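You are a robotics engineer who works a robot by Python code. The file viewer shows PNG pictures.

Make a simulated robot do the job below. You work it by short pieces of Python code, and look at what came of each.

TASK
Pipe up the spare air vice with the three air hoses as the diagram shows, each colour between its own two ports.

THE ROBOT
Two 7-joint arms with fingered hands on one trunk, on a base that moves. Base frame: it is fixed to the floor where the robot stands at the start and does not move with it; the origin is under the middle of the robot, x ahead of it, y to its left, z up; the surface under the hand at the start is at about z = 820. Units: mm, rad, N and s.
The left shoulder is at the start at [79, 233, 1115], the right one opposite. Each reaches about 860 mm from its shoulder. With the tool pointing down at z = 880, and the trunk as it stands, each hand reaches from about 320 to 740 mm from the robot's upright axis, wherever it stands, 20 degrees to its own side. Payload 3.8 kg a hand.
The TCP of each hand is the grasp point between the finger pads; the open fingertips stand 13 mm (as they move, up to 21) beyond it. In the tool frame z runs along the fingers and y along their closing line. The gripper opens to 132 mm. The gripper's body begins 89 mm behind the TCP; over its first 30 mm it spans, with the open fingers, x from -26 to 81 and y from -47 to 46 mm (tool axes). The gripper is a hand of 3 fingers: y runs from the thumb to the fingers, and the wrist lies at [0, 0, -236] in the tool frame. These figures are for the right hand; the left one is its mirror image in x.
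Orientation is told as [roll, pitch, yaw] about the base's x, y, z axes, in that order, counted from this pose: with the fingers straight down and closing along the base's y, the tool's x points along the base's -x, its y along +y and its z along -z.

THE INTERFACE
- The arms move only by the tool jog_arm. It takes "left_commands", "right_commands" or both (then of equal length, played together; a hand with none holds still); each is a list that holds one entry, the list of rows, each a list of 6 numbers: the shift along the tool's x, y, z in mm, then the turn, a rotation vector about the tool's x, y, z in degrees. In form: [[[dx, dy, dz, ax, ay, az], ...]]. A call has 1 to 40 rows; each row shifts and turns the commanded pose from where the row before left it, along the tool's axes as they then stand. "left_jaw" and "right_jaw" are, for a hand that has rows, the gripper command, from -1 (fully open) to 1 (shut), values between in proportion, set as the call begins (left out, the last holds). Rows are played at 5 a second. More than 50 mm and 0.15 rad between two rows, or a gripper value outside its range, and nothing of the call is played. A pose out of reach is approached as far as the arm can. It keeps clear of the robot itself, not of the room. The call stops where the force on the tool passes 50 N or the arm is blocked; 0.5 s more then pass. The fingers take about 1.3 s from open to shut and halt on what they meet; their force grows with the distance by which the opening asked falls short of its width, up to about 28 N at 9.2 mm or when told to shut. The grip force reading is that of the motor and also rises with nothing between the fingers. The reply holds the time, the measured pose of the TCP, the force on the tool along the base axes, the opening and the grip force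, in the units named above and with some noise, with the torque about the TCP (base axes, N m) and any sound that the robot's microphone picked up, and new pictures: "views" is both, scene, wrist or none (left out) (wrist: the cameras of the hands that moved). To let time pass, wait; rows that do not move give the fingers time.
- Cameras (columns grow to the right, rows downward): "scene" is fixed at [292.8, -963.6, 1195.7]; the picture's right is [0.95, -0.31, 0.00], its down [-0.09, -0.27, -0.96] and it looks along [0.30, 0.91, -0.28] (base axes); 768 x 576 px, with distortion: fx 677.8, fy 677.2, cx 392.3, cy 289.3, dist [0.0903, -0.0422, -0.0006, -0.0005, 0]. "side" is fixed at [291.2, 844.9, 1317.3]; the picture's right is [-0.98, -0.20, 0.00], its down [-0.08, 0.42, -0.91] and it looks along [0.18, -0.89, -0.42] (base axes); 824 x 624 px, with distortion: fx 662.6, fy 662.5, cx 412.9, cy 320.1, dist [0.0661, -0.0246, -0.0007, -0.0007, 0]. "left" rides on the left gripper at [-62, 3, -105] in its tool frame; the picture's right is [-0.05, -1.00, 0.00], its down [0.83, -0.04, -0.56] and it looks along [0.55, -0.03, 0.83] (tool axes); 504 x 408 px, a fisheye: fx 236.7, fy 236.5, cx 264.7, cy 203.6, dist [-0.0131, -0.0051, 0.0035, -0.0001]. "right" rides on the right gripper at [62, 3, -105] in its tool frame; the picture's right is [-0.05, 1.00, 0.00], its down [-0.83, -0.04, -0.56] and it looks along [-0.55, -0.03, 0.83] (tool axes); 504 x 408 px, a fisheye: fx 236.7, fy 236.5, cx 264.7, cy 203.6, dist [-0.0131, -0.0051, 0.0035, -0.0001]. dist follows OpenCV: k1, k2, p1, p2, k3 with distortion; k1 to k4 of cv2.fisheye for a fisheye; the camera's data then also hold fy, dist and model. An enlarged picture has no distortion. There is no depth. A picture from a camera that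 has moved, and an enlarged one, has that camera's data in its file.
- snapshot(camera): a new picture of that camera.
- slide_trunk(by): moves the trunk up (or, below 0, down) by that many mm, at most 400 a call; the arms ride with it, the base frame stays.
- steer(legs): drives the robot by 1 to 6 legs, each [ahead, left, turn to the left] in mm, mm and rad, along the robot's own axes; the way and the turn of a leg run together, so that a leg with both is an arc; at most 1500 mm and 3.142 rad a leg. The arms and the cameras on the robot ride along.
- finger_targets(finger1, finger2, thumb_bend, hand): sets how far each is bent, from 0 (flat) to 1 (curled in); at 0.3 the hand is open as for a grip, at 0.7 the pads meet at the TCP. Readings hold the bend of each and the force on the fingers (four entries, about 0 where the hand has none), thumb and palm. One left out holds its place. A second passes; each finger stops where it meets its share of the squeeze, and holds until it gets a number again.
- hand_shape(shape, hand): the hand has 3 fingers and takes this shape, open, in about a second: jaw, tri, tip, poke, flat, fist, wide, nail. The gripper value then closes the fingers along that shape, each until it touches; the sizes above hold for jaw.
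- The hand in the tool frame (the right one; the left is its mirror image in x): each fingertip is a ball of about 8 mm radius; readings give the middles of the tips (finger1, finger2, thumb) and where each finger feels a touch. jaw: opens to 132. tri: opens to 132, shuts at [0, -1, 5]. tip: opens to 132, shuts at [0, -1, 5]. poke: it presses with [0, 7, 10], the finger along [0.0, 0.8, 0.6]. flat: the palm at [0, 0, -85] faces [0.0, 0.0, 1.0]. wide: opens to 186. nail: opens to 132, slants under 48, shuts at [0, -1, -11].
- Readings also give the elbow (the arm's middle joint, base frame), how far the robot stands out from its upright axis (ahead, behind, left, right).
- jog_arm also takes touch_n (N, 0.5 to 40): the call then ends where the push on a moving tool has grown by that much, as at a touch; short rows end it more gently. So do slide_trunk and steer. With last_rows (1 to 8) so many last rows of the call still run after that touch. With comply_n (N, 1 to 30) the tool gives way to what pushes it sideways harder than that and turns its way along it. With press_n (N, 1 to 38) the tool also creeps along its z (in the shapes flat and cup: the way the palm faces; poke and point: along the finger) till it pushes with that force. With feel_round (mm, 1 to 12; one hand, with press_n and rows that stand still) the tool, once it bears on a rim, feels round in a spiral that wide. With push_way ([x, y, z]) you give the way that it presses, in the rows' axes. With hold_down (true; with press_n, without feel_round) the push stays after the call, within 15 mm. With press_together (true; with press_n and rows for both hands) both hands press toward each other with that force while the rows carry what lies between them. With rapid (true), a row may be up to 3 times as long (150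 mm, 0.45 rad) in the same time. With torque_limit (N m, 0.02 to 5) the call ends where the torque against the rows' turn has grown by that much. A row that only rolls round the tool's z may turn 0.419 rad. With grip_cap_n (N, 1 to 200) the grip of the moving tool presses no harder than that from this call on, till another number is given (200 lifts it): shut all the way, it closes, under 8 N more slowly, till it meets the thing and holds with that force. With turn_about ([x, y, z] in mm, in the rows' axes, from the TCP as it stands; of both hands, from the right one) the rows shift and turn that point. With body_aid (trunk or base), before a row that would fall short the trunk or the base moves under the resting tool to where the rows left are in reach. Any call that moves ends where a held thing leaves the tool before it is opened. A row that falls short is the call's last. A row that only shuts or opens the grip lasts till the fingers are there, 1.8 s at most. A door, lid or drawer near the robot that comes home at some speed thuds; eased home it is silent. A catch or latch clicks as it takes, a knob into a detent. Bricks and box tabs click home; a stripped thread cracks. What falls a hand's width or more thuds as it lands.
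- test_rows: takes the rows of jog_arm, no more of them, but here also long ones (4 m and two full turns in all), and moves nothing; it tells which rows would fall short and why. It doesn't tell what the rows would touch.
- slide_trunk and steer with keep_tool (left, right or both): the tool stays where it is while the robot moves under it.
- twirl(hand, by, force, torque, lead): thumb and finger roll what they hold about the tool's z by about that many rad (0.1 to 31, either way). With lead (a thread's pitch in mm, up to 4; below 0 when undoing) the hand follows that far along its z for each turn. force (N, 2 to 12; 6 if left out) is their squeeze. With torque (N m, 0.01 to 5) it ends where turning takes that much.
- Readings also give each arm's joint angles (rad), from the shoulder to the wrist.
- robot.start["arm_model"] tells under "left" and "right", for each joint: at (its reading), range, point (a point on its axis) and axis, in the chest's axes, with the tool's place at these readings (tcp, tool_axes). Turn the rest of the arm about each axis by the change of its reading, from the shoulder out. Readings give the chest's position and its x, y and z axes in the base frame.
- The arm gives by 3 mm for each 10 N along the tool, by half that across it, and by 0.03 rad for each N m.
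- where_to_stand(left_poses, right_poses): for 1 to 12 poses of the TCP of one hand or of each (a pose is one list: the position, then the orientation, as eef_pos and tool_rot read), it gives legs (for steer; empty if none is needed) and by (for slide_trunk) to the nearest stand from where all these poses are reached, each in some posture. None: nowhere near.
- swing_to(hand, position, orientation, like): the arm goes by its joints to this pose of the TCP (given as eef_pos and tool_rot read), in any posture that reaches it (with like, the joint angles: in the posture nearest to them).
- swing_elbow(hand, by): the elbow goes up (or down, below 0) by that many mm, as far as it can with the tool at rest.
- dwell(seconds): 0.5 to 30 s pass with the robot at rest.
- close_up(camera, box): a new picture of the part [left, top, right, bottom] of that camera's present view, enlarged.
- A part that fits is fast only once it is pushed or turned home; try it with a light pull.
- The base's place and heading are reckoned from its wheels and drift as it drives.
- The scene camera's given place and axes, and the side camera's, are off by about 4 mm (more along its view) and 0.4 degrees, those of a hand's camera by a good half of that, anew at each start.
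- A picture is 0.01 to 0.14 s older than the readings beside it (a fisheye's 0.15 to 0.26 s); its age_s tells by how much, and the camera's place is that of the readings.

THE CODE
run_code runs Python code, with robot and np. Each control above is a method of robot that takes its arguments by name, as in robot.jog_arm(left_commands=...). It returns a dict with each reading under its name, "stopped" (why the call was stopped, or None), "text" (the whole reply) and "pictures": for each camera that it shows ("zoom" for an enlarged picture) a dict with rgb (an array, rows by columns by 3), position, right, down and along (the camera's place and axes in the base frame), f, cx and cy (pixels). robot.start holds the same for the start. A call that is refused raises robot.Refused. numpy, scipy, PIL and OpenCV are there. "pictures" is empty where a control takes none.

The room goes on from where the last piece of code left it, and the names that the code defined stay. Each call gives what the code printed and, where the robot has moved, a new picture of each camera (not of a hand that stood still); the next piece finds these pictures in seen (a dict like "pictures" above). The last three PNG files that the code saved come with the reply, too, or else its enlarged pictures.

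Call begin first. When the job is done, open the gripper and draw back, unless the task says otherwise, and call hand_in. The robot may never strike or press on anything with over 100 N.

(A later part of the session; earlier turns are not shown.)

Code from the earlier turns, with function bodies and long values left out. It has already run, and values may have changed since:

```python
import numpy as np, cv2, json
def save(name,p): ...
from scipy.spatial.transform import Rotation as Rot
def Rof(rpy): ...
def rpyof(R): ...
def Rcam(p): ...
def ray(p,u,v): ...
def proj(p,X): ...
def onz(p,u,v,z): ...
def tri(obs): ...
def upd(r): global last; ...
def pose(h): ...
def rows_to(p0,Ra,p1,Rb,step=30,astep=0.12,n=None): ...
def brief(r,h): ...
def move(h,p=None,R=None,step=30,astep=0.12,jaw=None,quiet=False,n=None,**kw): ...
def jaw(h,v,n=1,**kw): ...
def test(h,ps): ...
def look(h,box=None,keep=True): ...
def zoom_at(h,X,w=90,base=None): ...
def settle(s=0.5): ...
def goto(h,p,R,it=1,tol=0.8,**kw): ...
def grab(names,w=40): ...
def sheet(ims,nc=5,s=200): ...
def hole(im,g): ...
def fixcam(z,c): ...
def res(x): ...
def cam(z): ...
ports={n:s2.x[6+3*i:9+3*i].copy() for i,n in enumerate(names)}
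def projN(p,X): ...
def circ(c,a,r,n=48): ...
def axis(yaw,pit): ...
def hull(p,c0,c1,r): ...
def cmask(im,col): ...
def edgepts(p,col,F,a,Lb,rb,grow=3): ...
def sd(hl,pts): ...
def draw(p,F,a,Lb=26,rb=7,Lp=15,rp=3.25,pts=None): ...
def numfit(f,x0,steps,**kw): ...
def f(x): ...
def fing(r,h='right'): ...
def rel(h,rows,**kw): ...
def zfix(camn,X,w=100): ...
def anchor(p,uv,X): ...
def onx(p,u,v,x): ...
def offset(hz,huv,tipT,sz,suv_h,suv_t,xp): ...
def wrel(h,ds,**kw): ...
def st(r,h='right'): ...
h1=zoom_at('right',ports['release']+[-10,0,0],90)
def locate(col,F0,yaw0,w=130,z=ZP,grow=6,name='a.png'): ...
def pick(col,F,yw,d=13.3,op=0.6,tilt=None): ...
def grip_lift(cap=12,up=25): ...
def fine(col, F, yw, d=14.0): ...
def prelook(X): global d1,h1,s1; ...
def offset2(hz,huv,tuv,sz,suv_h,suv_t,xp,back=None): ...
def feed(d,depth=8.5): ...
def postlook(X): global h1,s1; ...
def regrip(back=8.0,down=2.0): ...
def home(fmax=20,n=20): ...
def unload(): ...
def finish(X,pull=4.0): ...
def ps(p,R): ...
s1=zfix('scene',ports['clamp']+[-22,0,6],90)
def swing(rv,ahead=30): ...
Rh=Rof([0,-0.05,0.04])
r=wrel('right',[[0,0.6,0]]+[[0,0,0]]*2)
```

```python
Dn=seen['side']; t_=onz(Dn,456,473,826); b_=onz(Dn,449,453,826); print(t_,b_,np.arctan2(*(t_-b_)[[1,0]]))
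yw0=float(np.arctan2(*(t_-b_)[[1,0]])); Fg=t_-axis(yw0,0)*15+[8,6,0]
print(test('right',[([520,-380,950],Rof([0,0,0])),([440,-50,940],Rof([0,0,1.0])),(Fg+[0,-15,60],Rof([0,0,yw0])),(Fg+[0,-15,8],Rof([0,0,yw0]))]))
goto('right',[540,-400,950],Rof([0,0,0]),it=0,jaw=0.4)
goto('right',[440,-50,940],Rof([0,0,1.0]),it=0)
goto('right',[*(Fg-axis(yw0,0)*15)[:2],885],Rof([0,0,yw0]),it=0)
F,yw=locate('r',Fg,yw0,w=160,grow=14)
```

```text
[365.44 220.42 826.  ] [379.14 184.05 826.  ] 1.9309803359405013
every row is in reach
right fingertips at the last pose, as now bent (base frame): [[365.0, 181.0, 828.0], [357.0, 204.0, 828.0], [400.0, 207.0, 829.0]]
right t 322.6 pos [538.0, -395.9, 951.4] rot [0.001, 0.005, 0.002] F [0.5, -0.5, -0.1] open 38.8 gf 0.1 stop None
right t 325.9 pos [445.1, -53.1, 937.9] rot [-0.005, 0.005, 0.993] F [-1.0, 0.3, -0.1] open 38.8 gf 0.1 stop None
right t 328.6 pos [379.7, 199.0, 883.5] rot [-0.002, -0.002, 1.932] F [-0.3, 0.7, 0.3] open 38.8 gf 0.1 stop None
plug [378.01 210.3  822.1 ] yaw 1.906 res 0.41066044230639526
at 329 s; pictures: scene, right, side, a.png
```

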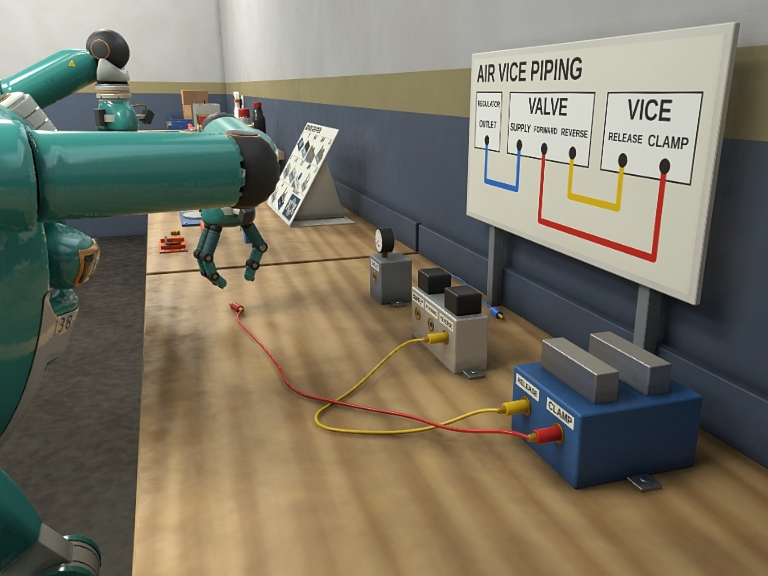

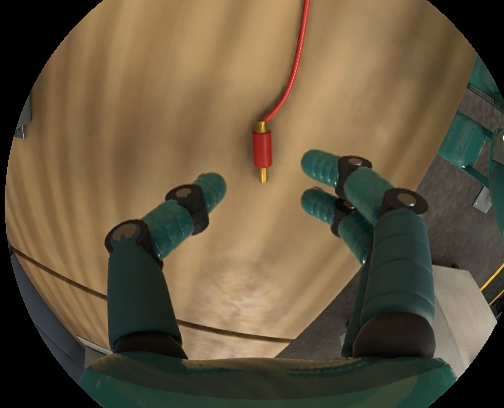

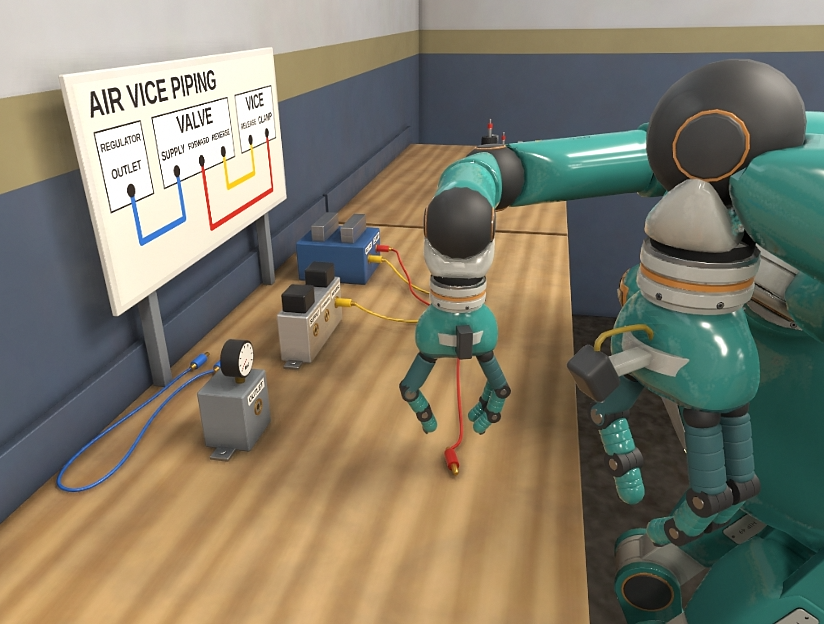

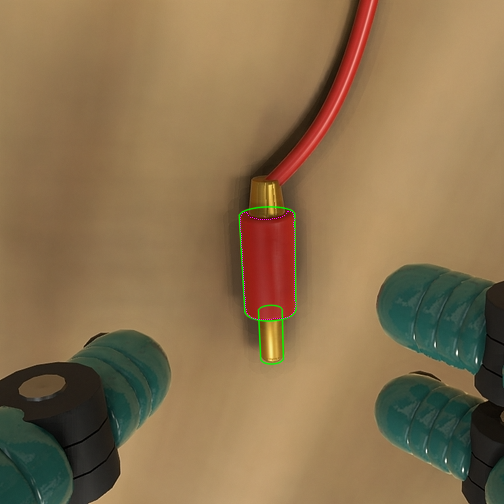

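```python
F,yw=pick('r',F,yw,d=14.8,op=0.62)
F,yw=fine('r',F,yw,d=14.8)
c=grip_lift()
```

```text
right t 331.0 pos [383.1, 195.6, 848.1] rot [-0.001, -0.001, 1.903] F [-1.5, 1.0, 0.8] open 25.7 gf 0.0 stop None
plug [377.35 213.64 822.1 ] yaw 1.917 res 1.2462832750313542
[381.9, 199.0, 834.5] [0.002, 0.002, 1.917] F [0.0, 0.2, 2.0] ff [0.0, 0.1, 0.0, 0.1, 0.4, 0.0] op 25.8 touch [None, None, [-3.0, -24.6, 13.6]] [] stopped in row 8 (right hand): the force on the tool changed by as much as was asked; the commanded pose now lies on the row's line, as far along as the tool got
[381.9, 199.0, 834.5] [0.002, 0.002, 1.917] F [0.18, 0.03, 0.34] ff [0.0, 0.1, 0.0, 0.0, 0.3, 0.1] op 25.8 touch [None, None, [-2.9, -24.1, 14.0]] [] 
plug [377.09 212.37 821.8 ] yaw 1.916 res 0.9517177675003028
front in tool [-14.24  -0.04  12.67] err [0.56 0.77 0.  ] ang 0.001
[381.7, 199.0, 834.7] [0.002, 0.001, 1.917] F [-0.03, -0.17, 0.6] ff [2.3, 2.4, 0.1, 0.1, 4.6, 0.1] op 10.5 touch [[11.8, 6.5, 7.3], [-12.3, 6.2, 6.7], [-0.2, -7.6, 6.2]] [] 
[382.3, 199.3, 858.0] [0.002, 0.001, 1.917] F [0.72, 0.22, -0.09] ff [4.9, 4.9, 0.0, 0.1, 9.9, 0.0] op 10.9 touch [[11.6, 5.8, 5.6], [-11.7, 6.5, 5.4], [0.2, -6.8, 5.6]] [] 
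[[12.1, 11.9, 5.3], [-12.1, 12.0, 4.8], [0.2, -12.6, 3.8]]
at 337 s; pictures: scene, right, side, a.png, b.png
```

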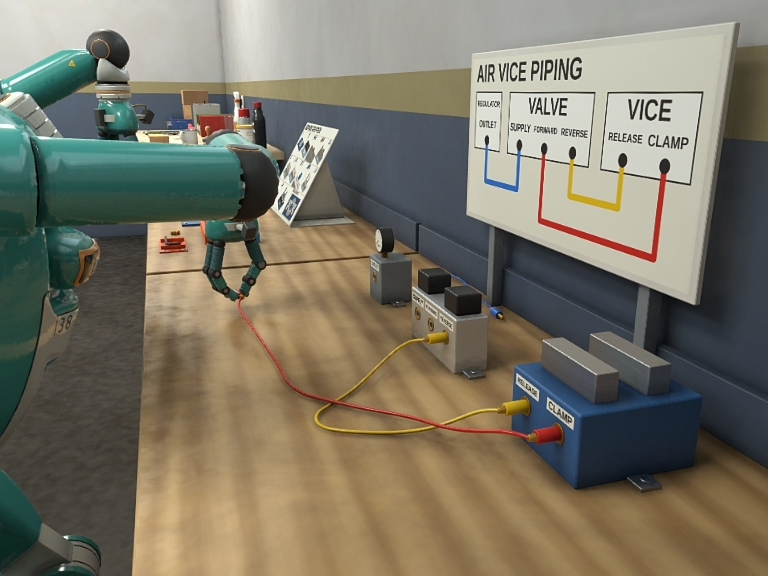

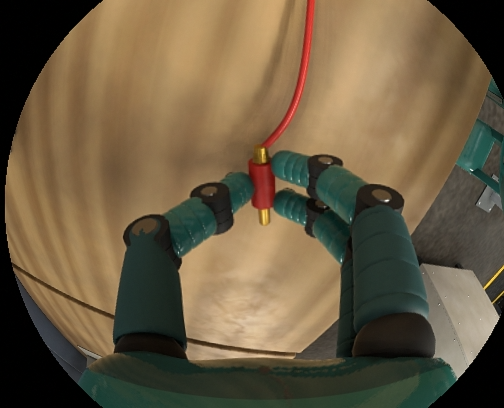

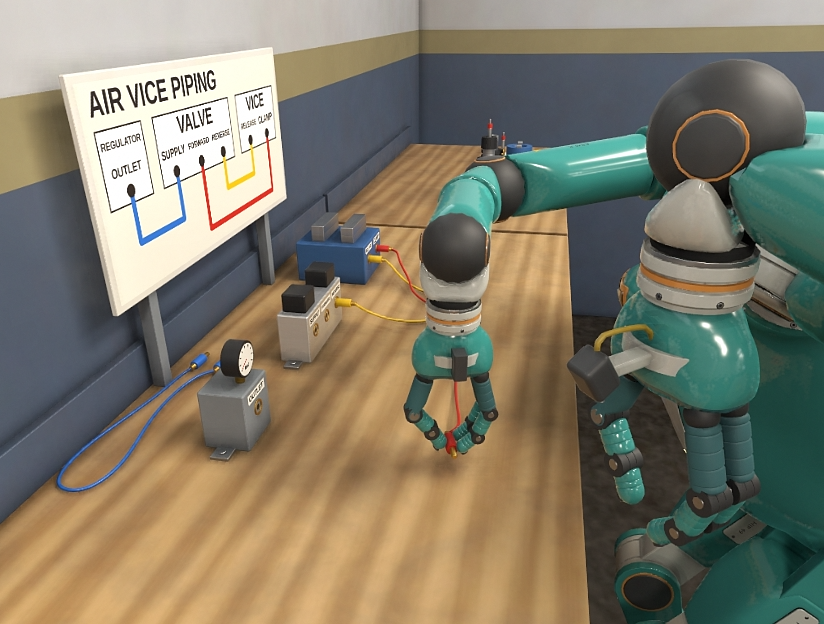

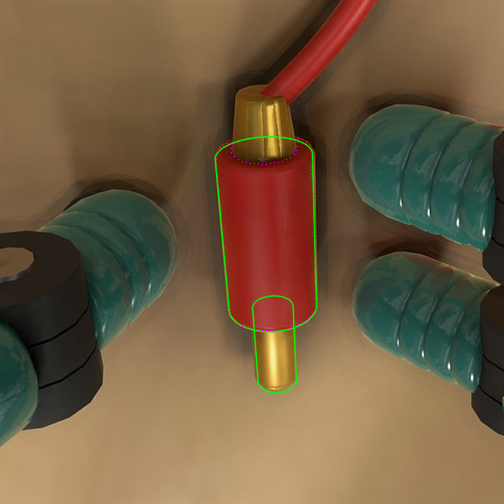

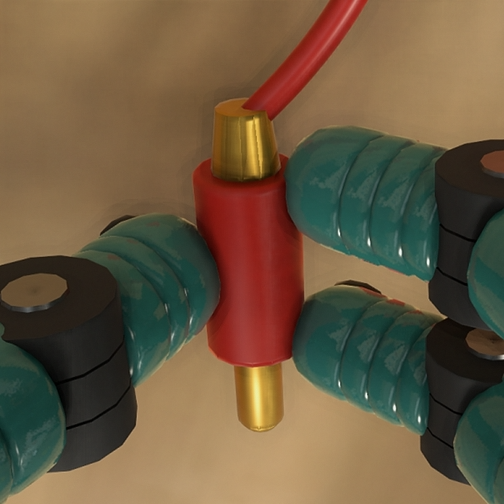

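```python
goto('right',[430,100,890],Rof([0,0,1.2]),it=0,step=14,astep=0.09)
goto('right',[490,-60,890],Rof([0,0,0.4]),it=0,step=14,astep=0.09)
r=goto('right',[593,-90,873],Rof([0,0,0]),it=0,step=10,astep=0.08); st(r)
prelook(ports['forward'])
```

```text
right t 339.9 pos [428.4, 100.6, 891.5] rot [0.0, 0.0, 1.202] F [1.1, 0.1, -0.5] open 10.9 gf 11.9 stop None
right t 343.5 pos [489.4, -60.0, 892.6] rot [-0.001, -0.003, 0.401] F [-0.1, -0.5, -0.2] open 10.9 gf 12.3 stop None
right t 346.6 pos [594.1, -91.7, 870.7] rot [-0.002, 0.002, -0.002] F [-0.1, 0.2, -0.2] open 10.9 gf 12.2 stop None
[594.1, -91.7, 870.7] [-0.002, 0.002, -0.002] F [-0.1, -0.32, -0.26] ff [4.8, 5.0, 0.1, 0.0, 9.6, 0.0] op 10.9 touch [[11.2, 6.7, 6.0], [-11.3, 5.3, 6.4], [-0.4, -7.2, 6.4]] []
at 347 s; pictures: scene, right, side, a.png, b.png, c.png
```

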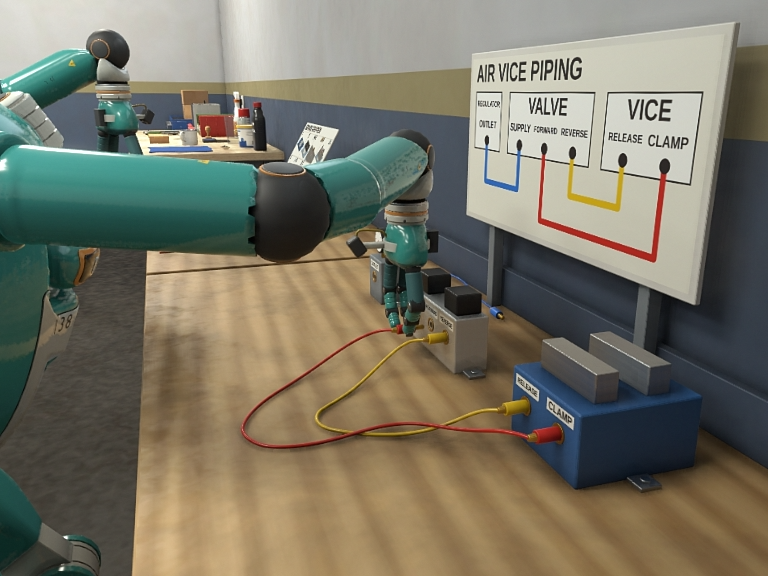

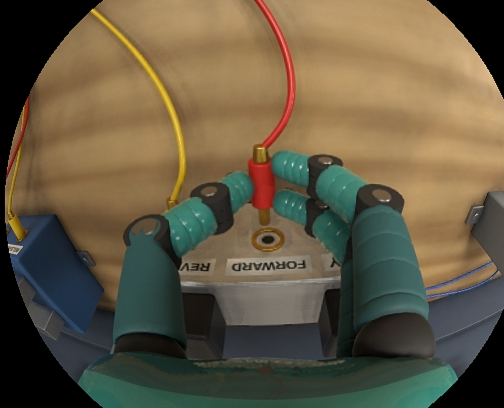

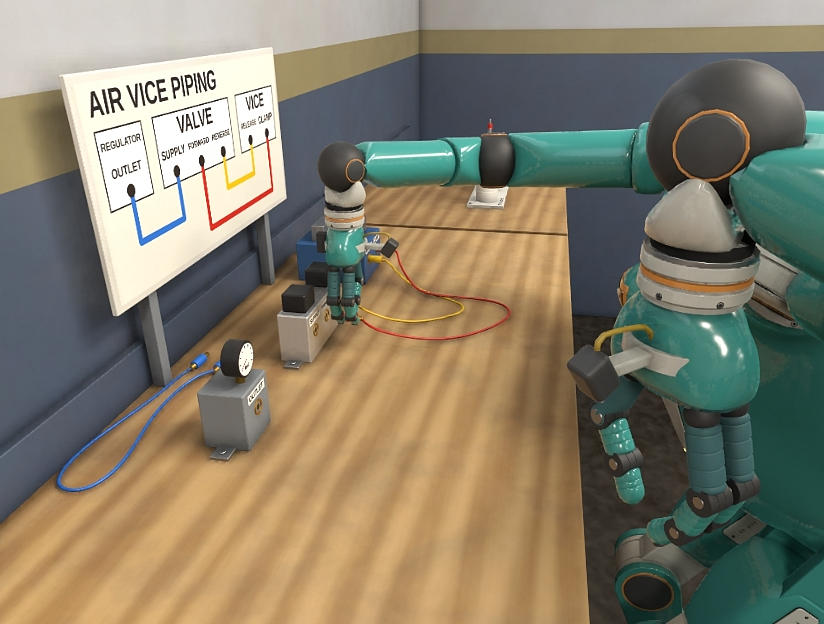

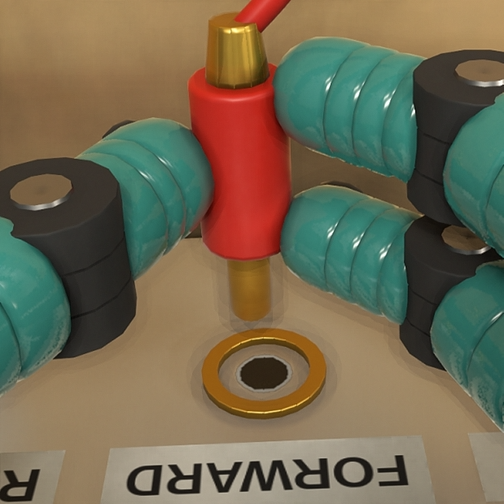

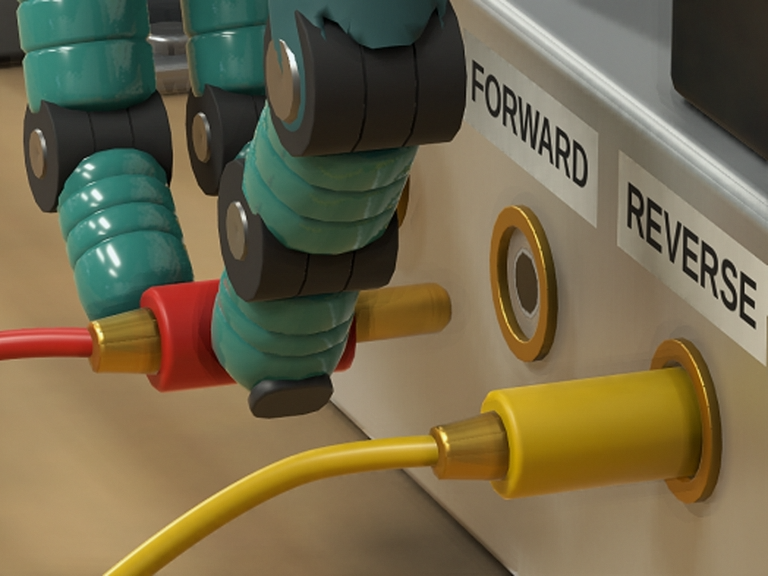

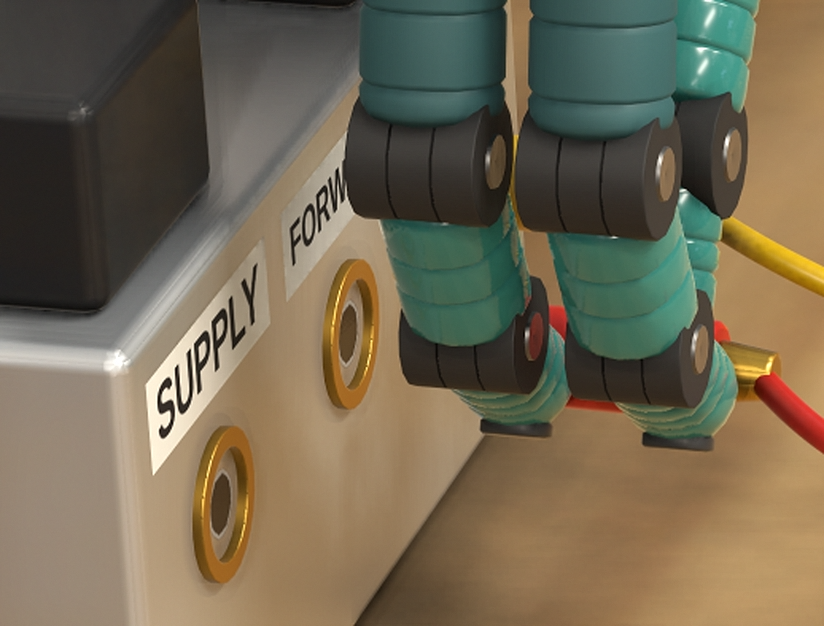

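```python
xp=onz(cam(h1),264.5,373.5,861.9)[0]; print(xp)
d=offset2(h1,(264.5,373.5),(251,308),s1,(526,282),(443,307),634.5,((234,24),(96,346)))
r=wrel('right',[[(d[0]-5)/2,d[1]/2,d[2]/2]]*2+[[0,0,0]]*3); st(r)
postlook(ports['forward'])
```

```text
633.7539336252804
hole [634.5  -91.69 861.07] hole-tip [12.61  1.64  1.77] [0.3, 0.3] tip in tool [-27.81  -1.55  11.35]
len 48.4348050297453 axis% [100.    -0.74   0.32] [0.4, 0.4]
[601.7, -89.9, 871.5] [-0.002, 0.002, -0.002] F [0.42, -0.45, -0.13] ff [4.8, 4.9, 0.0, 0.1, 9.7, 0.1] op 10.9 touch [[11.6, 6.0, 6.2], [-11.8, 5.8, 5.8], [-0.2, -7.6, 5.9]] []
at 348 s; pictures: scene, right, side, a.png, b.png
```

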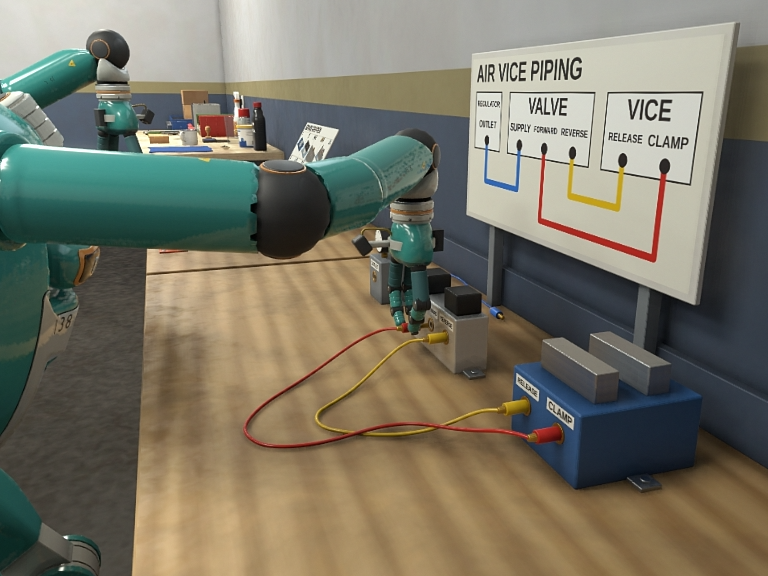

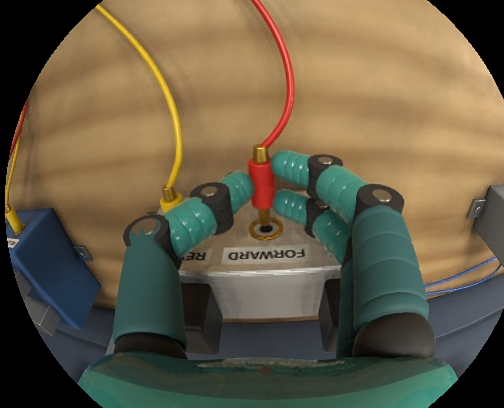

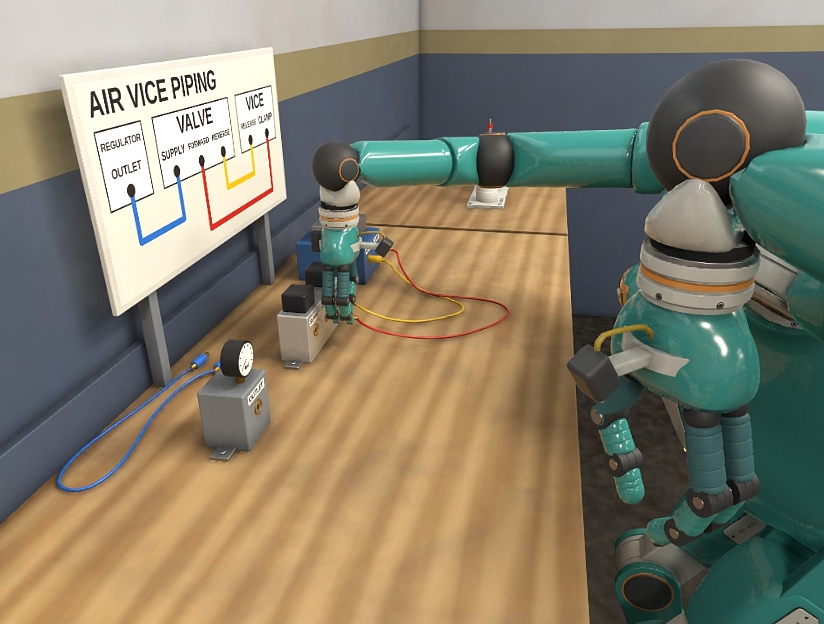

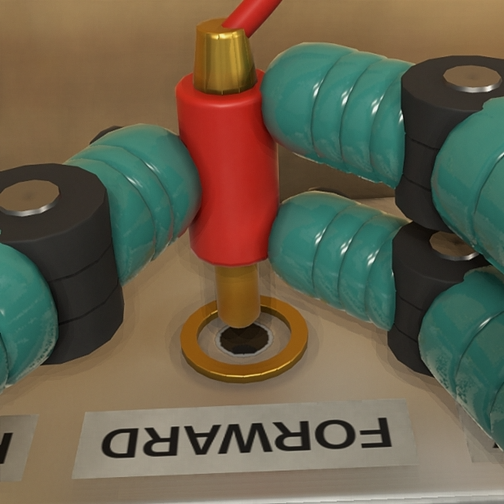

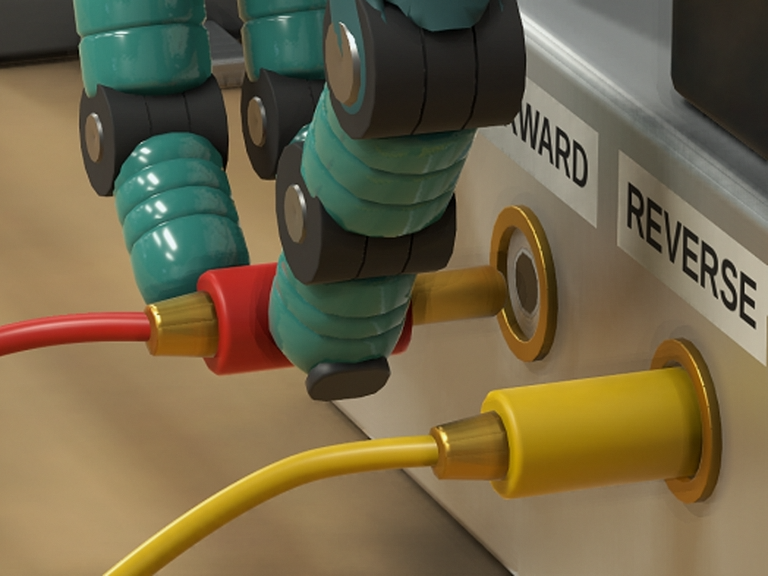

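```python
d=offset2(h1,(245,339),(238.5,314),s1,(526,282),(499,290),634.5)
r=feed(d); postlook(ports['forward'])
```

```text
hole [634.5  -90.7  860.15] hole-tip [4.47 0.87 0.59] [0.4, 0.4] tip in tool [-28.36  -1.59  11.89]
[609.4, -89.5, 873.0] [-0.002, 0.002, -0.004] F [-2.31, -0.76, -0.28] ff [5.2, 4.0, 0.0, 0.0, 10.1, 0.0] op 11.0 touch [[12.3, 6.2, 6.5], [-11.1, 5.8, 5.8], [0.5, -7.9, 5.6]] [] 
[609.9, -89.3, 873.0] [-0.002, 0.002, -0.004] F [-3.15, -1.32, 0.04] ff [5.2, 3.9, 0.0, 0.0, 10.3, 0.0] op 11.0 touch [[11.9, 6.8, 6.8], [-11.4, 6.3, 6.0], [0.1, -8.2, 6.0]] [] 
[610.3, -88.3, 874.1] [-0.002, 0.004, -0.004] F [-4.53, -1.21, -0.1] ff [5.1, 3.7, 0.1, 0.0, 9.9, 0.0] op 11.0 touch [[11.9, 6.1, 5.7], [-11.7, 5.4, 6.0], [1.1, -7.8, 6.4]] [] 
[612.0, -88.0, 873.5] [-0.002, 0.004, -0.002] F [-4.71, -1.27, -0.2] ff [5.0, 4.8, 0.0, 0.1, 10.0, 0.0] op 11.0 touch [[11.9, 6.0, 5.7], [-11.7, 5.3, 6.3], [0.2, -7.8, 5.9]] [] 
[612.0, -88.0, 873.5] [-0.002, 0.002, -0.002] F [-4.52, -1.16, -0.4] ff [5.1, 4.8, 0.0, 0.0, 9.9, 0.0] op 11.0 touch [[13.1, 5.3, 6.4], [-11.2, 4.4, 5.3], [0.2, -8.4, 6.1]] [] 
[613.3, -89.5, 872.4] [-0.001, 0.004, 0.002] F [-6.54, -0.56, -0.4] ff [4.9, 6.7, 0.0, 0.1, 9.6, 0.1] op 11.0 touch [[11.8, 6.0, 6.3], [-10.4, 5.3, 5.5], [-0.5, -7.4, 5.8]] [] 
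[613.7, -89.2, 872.1] [-0.001, 0.004, 0.003] F [-8.17, -1.92, 1.14] ff [5.0, 8.5, 0.1, 0.1, 10.3, 0.0] op 11.0 touch [[12.4, 6.2, 6.2], [-18.7, 32.3, -19.2], [-0.3, -8.0, 5.9]] []
at 356 s; pictures: scene, right, side, a.png, b.png
```

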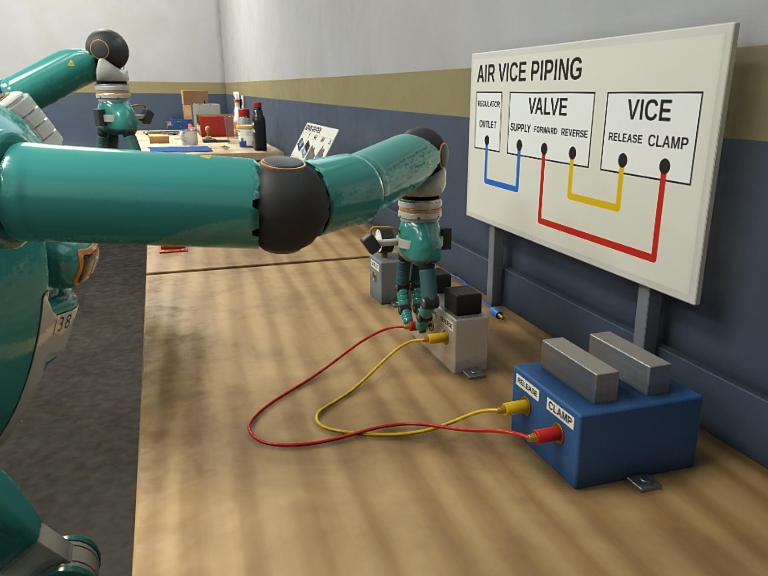

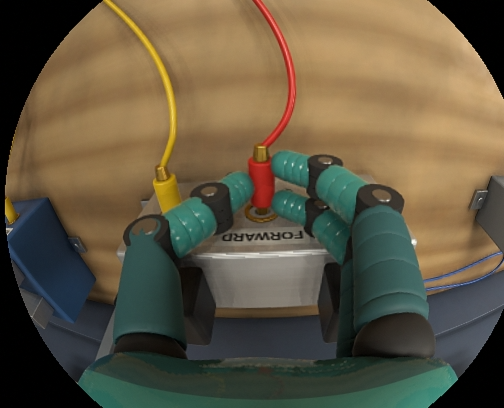

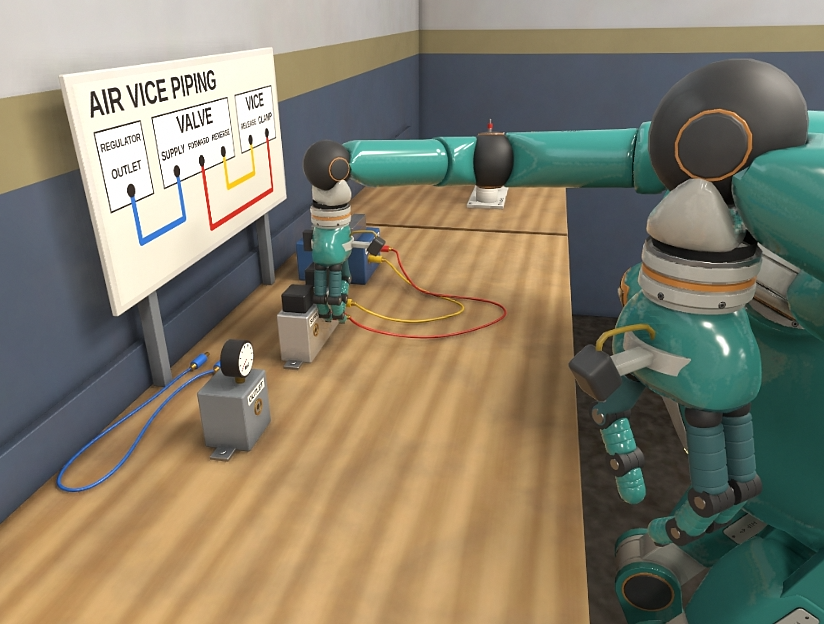

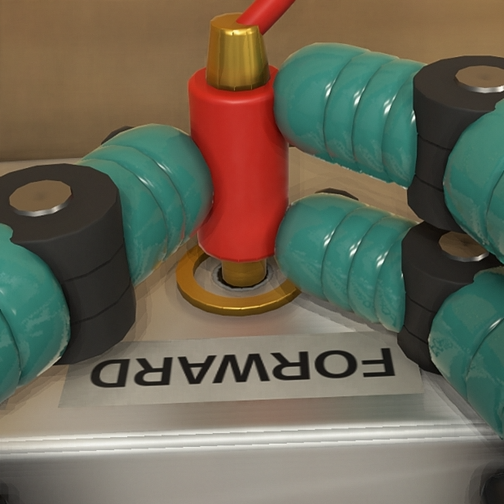

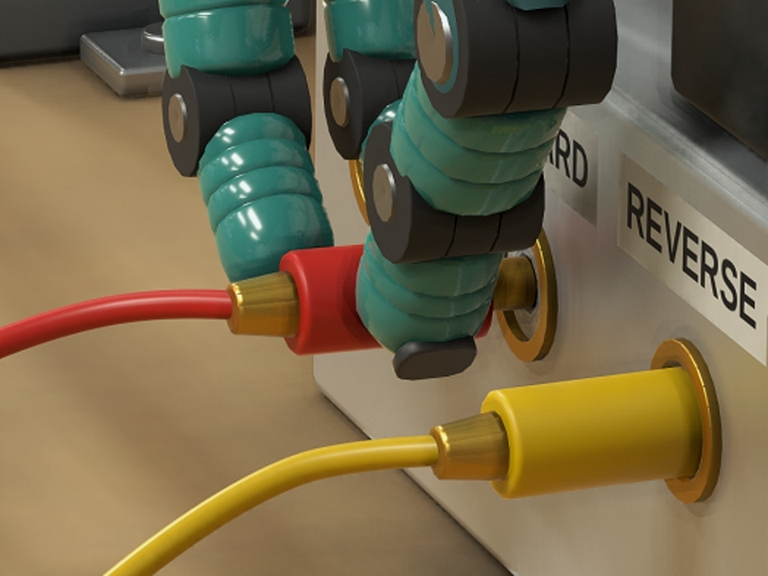

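```python
def regrip2(back=7.0,down=3.5,dy=0,rv=(0,-0.05,0.04)):
    unload()
    r=jaw('right',0.68,n=3); st(r)
    p0,Ra=pose('right')
    rows=rows_to(p0,Ra,p0+[-back,dy,-down],Rot.from_rotvec(rv).as_matrix()@Ra,n=3)
    r=upd(robot.jog_arm(right_commands=[rows+[[0]*6]*3])); st(r)
    h0=zoom_at('right',pose('right')[0]+[15,0,-8],130)
    r=jaw('right',1,n=5,grip_cap_n=14); st(r); print(r['right_fingertips'])
    h1=zoom_at('right',pose('right')[0]+[15,0,-8],130); save('c.png',np.hstack([h0['rgb'],h1['rgb']]))
regrip2(dy=-0.8)
postlook(ports['forward'])
```

```text
[613.2, -89.5, 872.2] [-0.001, 0.002, 0.001] F [-1.44, -0.5, -0.7] ff [5.0, 6.6, 0.0, 0.0, 9.5, 0.1] op 11.0 touch [[12.5, 5.8, 5.6], [-11.0, 6.3, 5.9], [-0.4, -7.0, 6.3]] [] 
[613.0, -89.7, 872.2] [0.0, 0.002, 0.001] F [-1.74, -0.71, -0.36] ff [0.0, 2.1, 0.1, 0.0, 0.1, 0.0] op 19.1 touch [None, [-18.6, 37.3, -19.3], None] [] 
[604.4, -87.5, 868.1] [-0.003, -0.049, 0.039] F [0.17, -0.13, -0.22] ff [0.0, 0.0, 0.0, 0.0, 0.1, 0.0] op 20.5 touch None [] 
[604.4, -88.0, 867.9] [-0.004, -0.048, 0.038] F [0.05, -0.32, 0.19] ff [4.1, 4.6, 0.0, 0.0, 12.5, 0.0] op 6.8 touch [[7.8, 1.3, 5.0], [-11.8, 3.8, 5.6], [-0.1, -10.2, 5.2]] [] 
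[[11.9, 7.6, 6.4], [-11.9, 9.8, 3.7], [-0.6, -15.6, 3.6]]
at 362 s; pictures: scene, right, side, c.png, a.png, b.png
```

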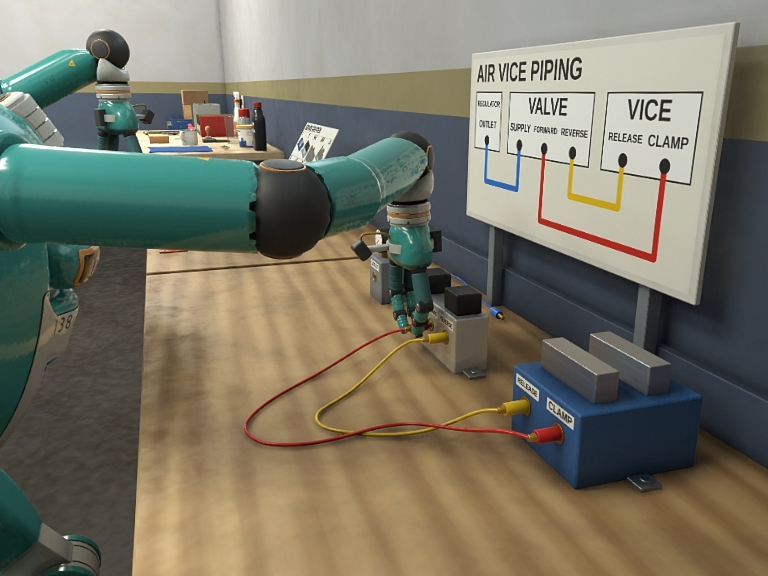

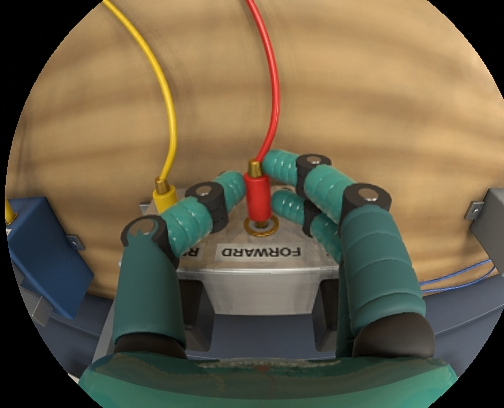

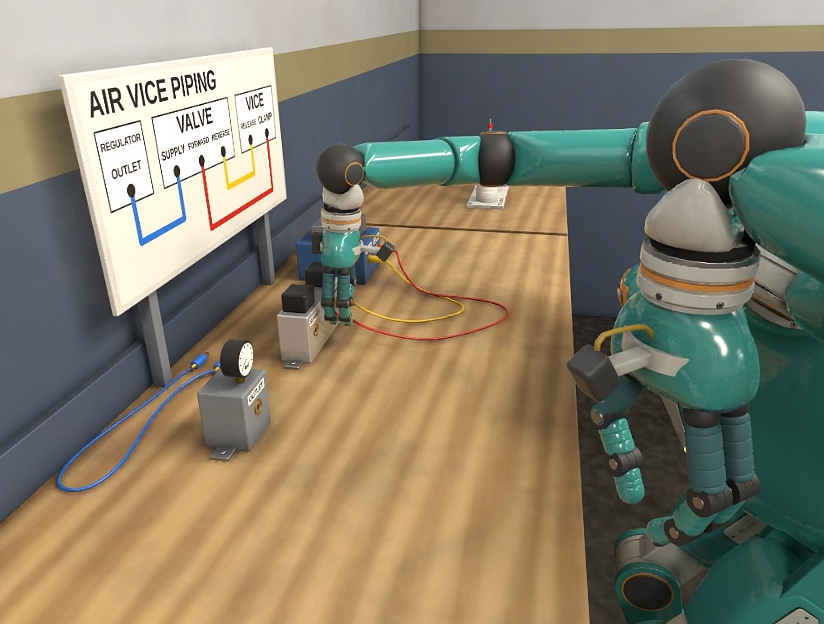

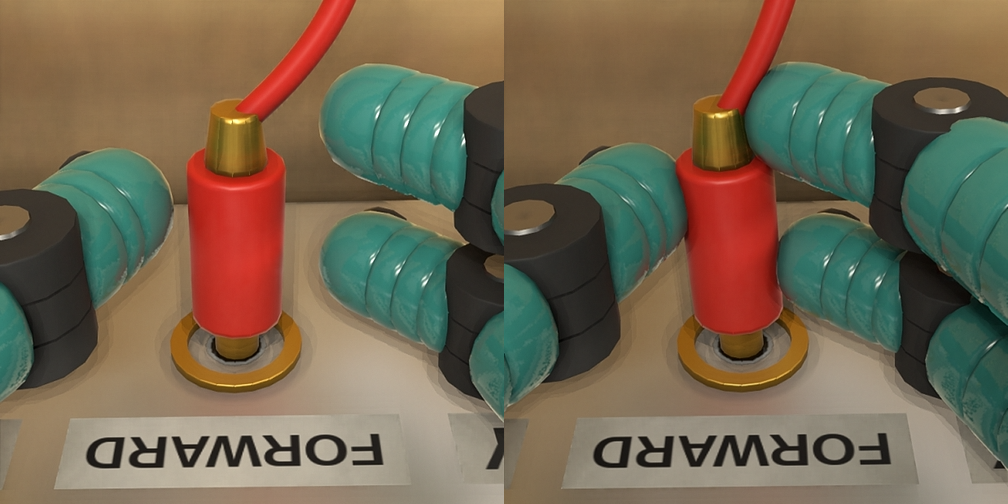

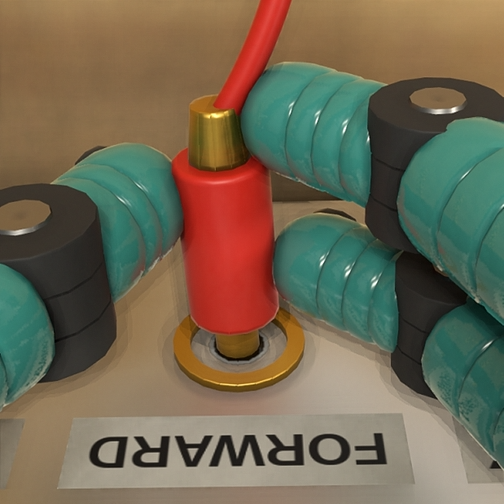

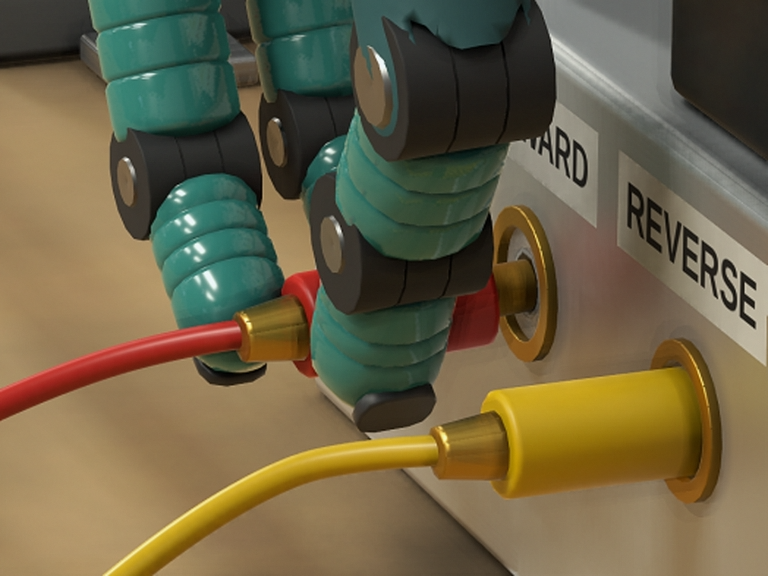

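```python
swing([0,0.04,-0.035])
print(home(fmax=21)); postlook(ports['forward'])
```

```text
[605.1, -87.4, 868.7] [-0.004, -0.004, 0.002] F [0.7, -0.97, -0.23] ff [4.8, 5.3, 0.1, 0.1, 14.0, 0.0] op 7.3 touch [[10.5, 0.9, 5.1], [-11.7, 4.0, 5.0], [0.3, -9.5, 5.2]] [] 
[605.5, -87.8, 868.5] [-0.007, 0.0, 0.007] F [-3.23, -0.05, -0.07] ff [5.5, 5.9, 0.1, 0.1, 14.0, 0.0] op 7.1 touch [[8.9, 2.5, 4.6], [-12.0, 3.4, 3.4], [0.1, -9.7, 5.0]] [] 
[606.2, -87.7, 869.0] [-0.007, 0.002, 0.007] F [-5.06, -0.63, -0.04] ff [5.7, 5.6, 0.1, 0.1, 14.1, 0.0] op 7.1 touch [[9.2, 1.5, 5.4], [-12.1, 4.3, 4.7], [0.0, -10.7, 5.2]] [] 
[606.6, -87.6, 868.7] [-0.005, 0.001, 0.004] F [-6.69, -0.59, -0.11] ff [6.2, 5.4, 0.1, 0.0, 14.1, 0.0] op 7.1 touch [[9.3, 1.5, 5.2], [-11.8, 3.8, 5.3], [-0.6, -9.6, 5.0]] [] 
[607.7, -87.1, 870.3] [-0.005, 0.001, 0.004] F [-7.92, -0.91, 0.01] ff [6.4, 5.5, 0.1, 0.1, 14.2, 0.0] op 7.1 touch [[9.1, 1.9, 5.2], [-12.2, 4.2, 3.9], [0.2, -9.8, 5.0]] [] 
[607.8, -87.4, 869.9] [-0.005, 0.001, 0.004] F [-9.68, -0.28, 0.1] ff [7.0, 5.7, 0.0, 0.0, 14.2, 0.1] op 7.1 touch [[9.3, 2.0, 4.7], [-11.2, 3.6, 3.8], [-0.1, -10.0, 5.2]] [] 
[608.6, -88.4, 870.5] [-0.006, 0.003, 0.005] F [-11.45, -0.11, -0.61] ff [7.8, 5.9, 0.1, 0.1, 13.9, 0.0] op 7.1 touch [[9.0, 1.9, 5.0], [-11.9, 4.5, 5.5], [0.3, -10.5, 4.8]] [] 
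[609.1, -88.4, 870.3] [-0.006, 0.005, 0.007] F [-13.89, -0.19, -0.17] ff [8.4, 6.1, 0.0, 0.0, 14.0, 0.1] op 7.1 touch [[7.6, 2.1, 5.2], [-12.3, 4.7, 3.7], [0.0, -10.3, 4.4]] [] 
[612.7, -88.9, 870.1] [-0.004, 0.003, 0.007] F [-11.78, 0.68, -0.39] ff [8.1, 7.0, 0.0, 0.0, 13.9, 0.1] op 7.1 touch [[8.2, 1.4, 5.4], [-11.7, 4.3, 3.7], [-0.4, -9.8, 4.8]] ['heard: snap'] 
[613.0, -88.7, 870.4] [-0.006, 0.003, 0.007] F [-12.04, 0.02, -1.24] ff [8.1, 7.1, 0.1, 0.1, 14.0, 0.0] op 7.1 touch [[8.3, 1.4, 4.8], [-11.1, 4.0, 4.8], [0.4, -9.9, 4.2]] [] 
True
at 371 s; pictures: scene, right, side, a.png, b.png
```

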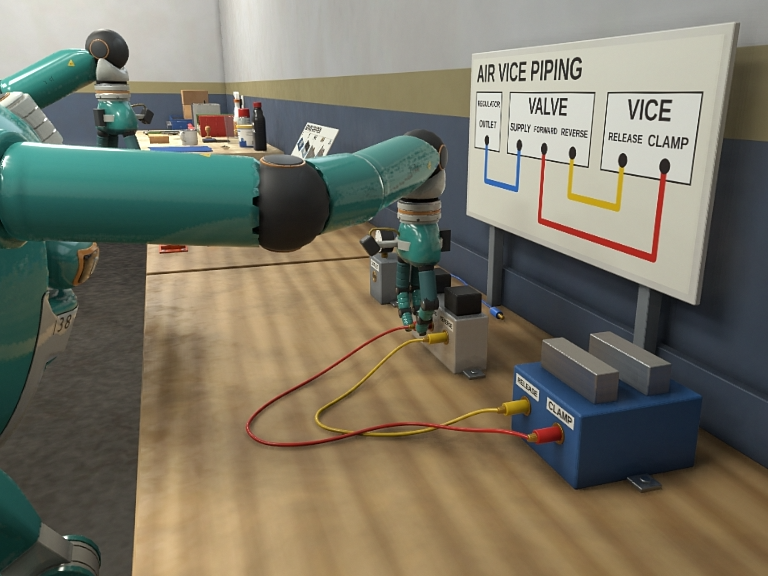

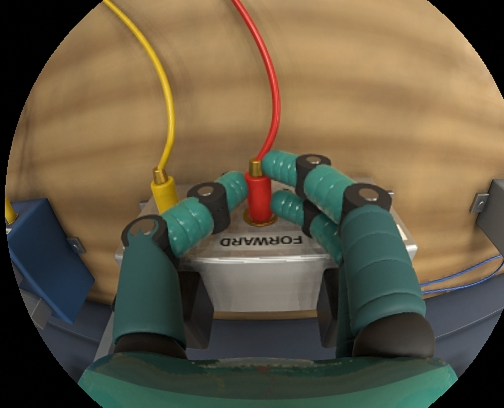

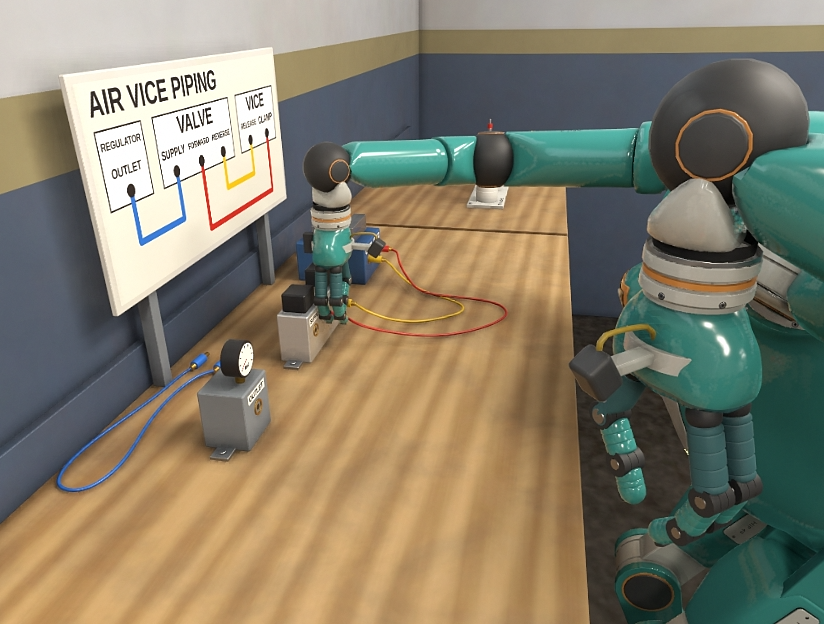

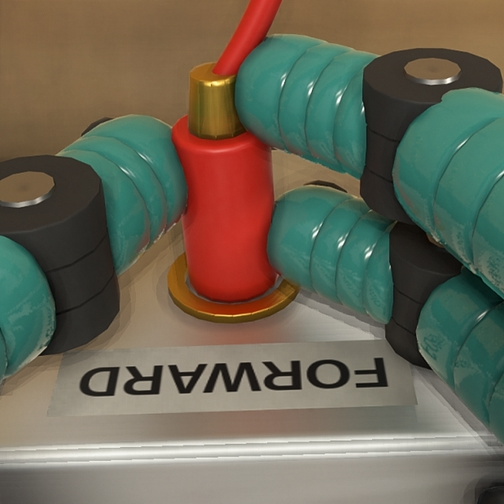

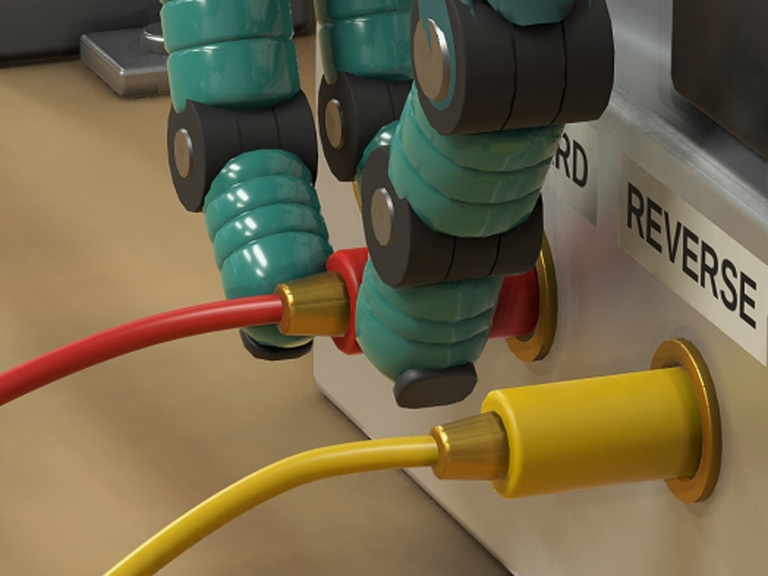

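```python
home(fmax=16,n=4)
finish(ports['forward'],pull=3)
```

```text
[611.5, -88.1, 872.2] [-0.006, 0.005, 0.011] F [-13.2, -0.27, -1.19] ff [8.1, 8.5, 0.0, 0.0, 14.0, 0.0] op 7.1 touch [[8.9, 2.5, 5.5], [-12.5, 4.7, 5.3], [-0.2, -10.3, 4.7]] [] 
[611.7, -88.1, 872.2] [-0.006, 0.005, 0.013] F [-14.36, -0.89, -1.66] ff [8.2, 9.4, 0.1, 0.0, 14.1, 0.0] op 7.1 touch [[8.5, 1.6, 5.2], [-11.9, 4.0, 4.5], [-0.2, -10.0, 4.5]] [] 
[612.0, -88.1, 872.2] [-0.005, 0.005, 0.014] F [-16.82, -0.83, -1.54] ff [8.5, 11.4, 0.0, 0.1, 13.9, 0.0] op 7.1 touch [[8.3, 2.1, 4.9], [-12.6, 4.8, 5.4], [0.1, -10.6, 4.5]] [] 
[611.4, -88.3, 871.9] [-0.004, -0.004, 0.008] F [-1.95, 1.83, -0.76] ff [6.8, 8.2, 0.1, 0.0, 13.2, 0.0] op 7.1 touch [[9.4, 2.3, 5.1], [-11.8, 5.6, 4.9], [0.2, -9.5, 4.8]] [] 
[611.0, -88.5, 871.9] [-0.002, -0.007, 0.004] F [4.68, 2.28, -1.17] ff [6.3, 7.5, 0.0, 0.0, 13.1, 0.0] op 7.2 touch [[9.5, 1.0, 4.5], [-12.6, 5.2, 5.4], [-0.1, -9.1, 4.9]] [] 
[611.1, -88.6, 871.8] [-0.002, -0.006, 0.004] F [3.41, 2.08, 0.38] ff [6.3, 7.6, 0.0, 0.0, 13.0, 0.1] op 7.2 touch [[9.9, 0.7, 5.0], [-11.8, 4.9, 4.6], [-0.5, -9.0, 4.9]] [] 
[611.7, -89.3, 870.0] [-0.005, -0.001, 0.005] F [1.11, 0.49, -0.11] ff [0.0, 0.0, 0.0, 0.0, 0.0, 0.1] op 25.6 touch None [] 
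[599.1, -89.3, 904.3] [-0.003, -0.001, 0.005] F [-0.08, -0.05, -0.03] ff [0.0, 0.0, 0.0, 0.0, 0.2, 0.0] op 25.6 touch None []
at 384 s; pictures: scene, right, side, a.png, b.png, c.png
```

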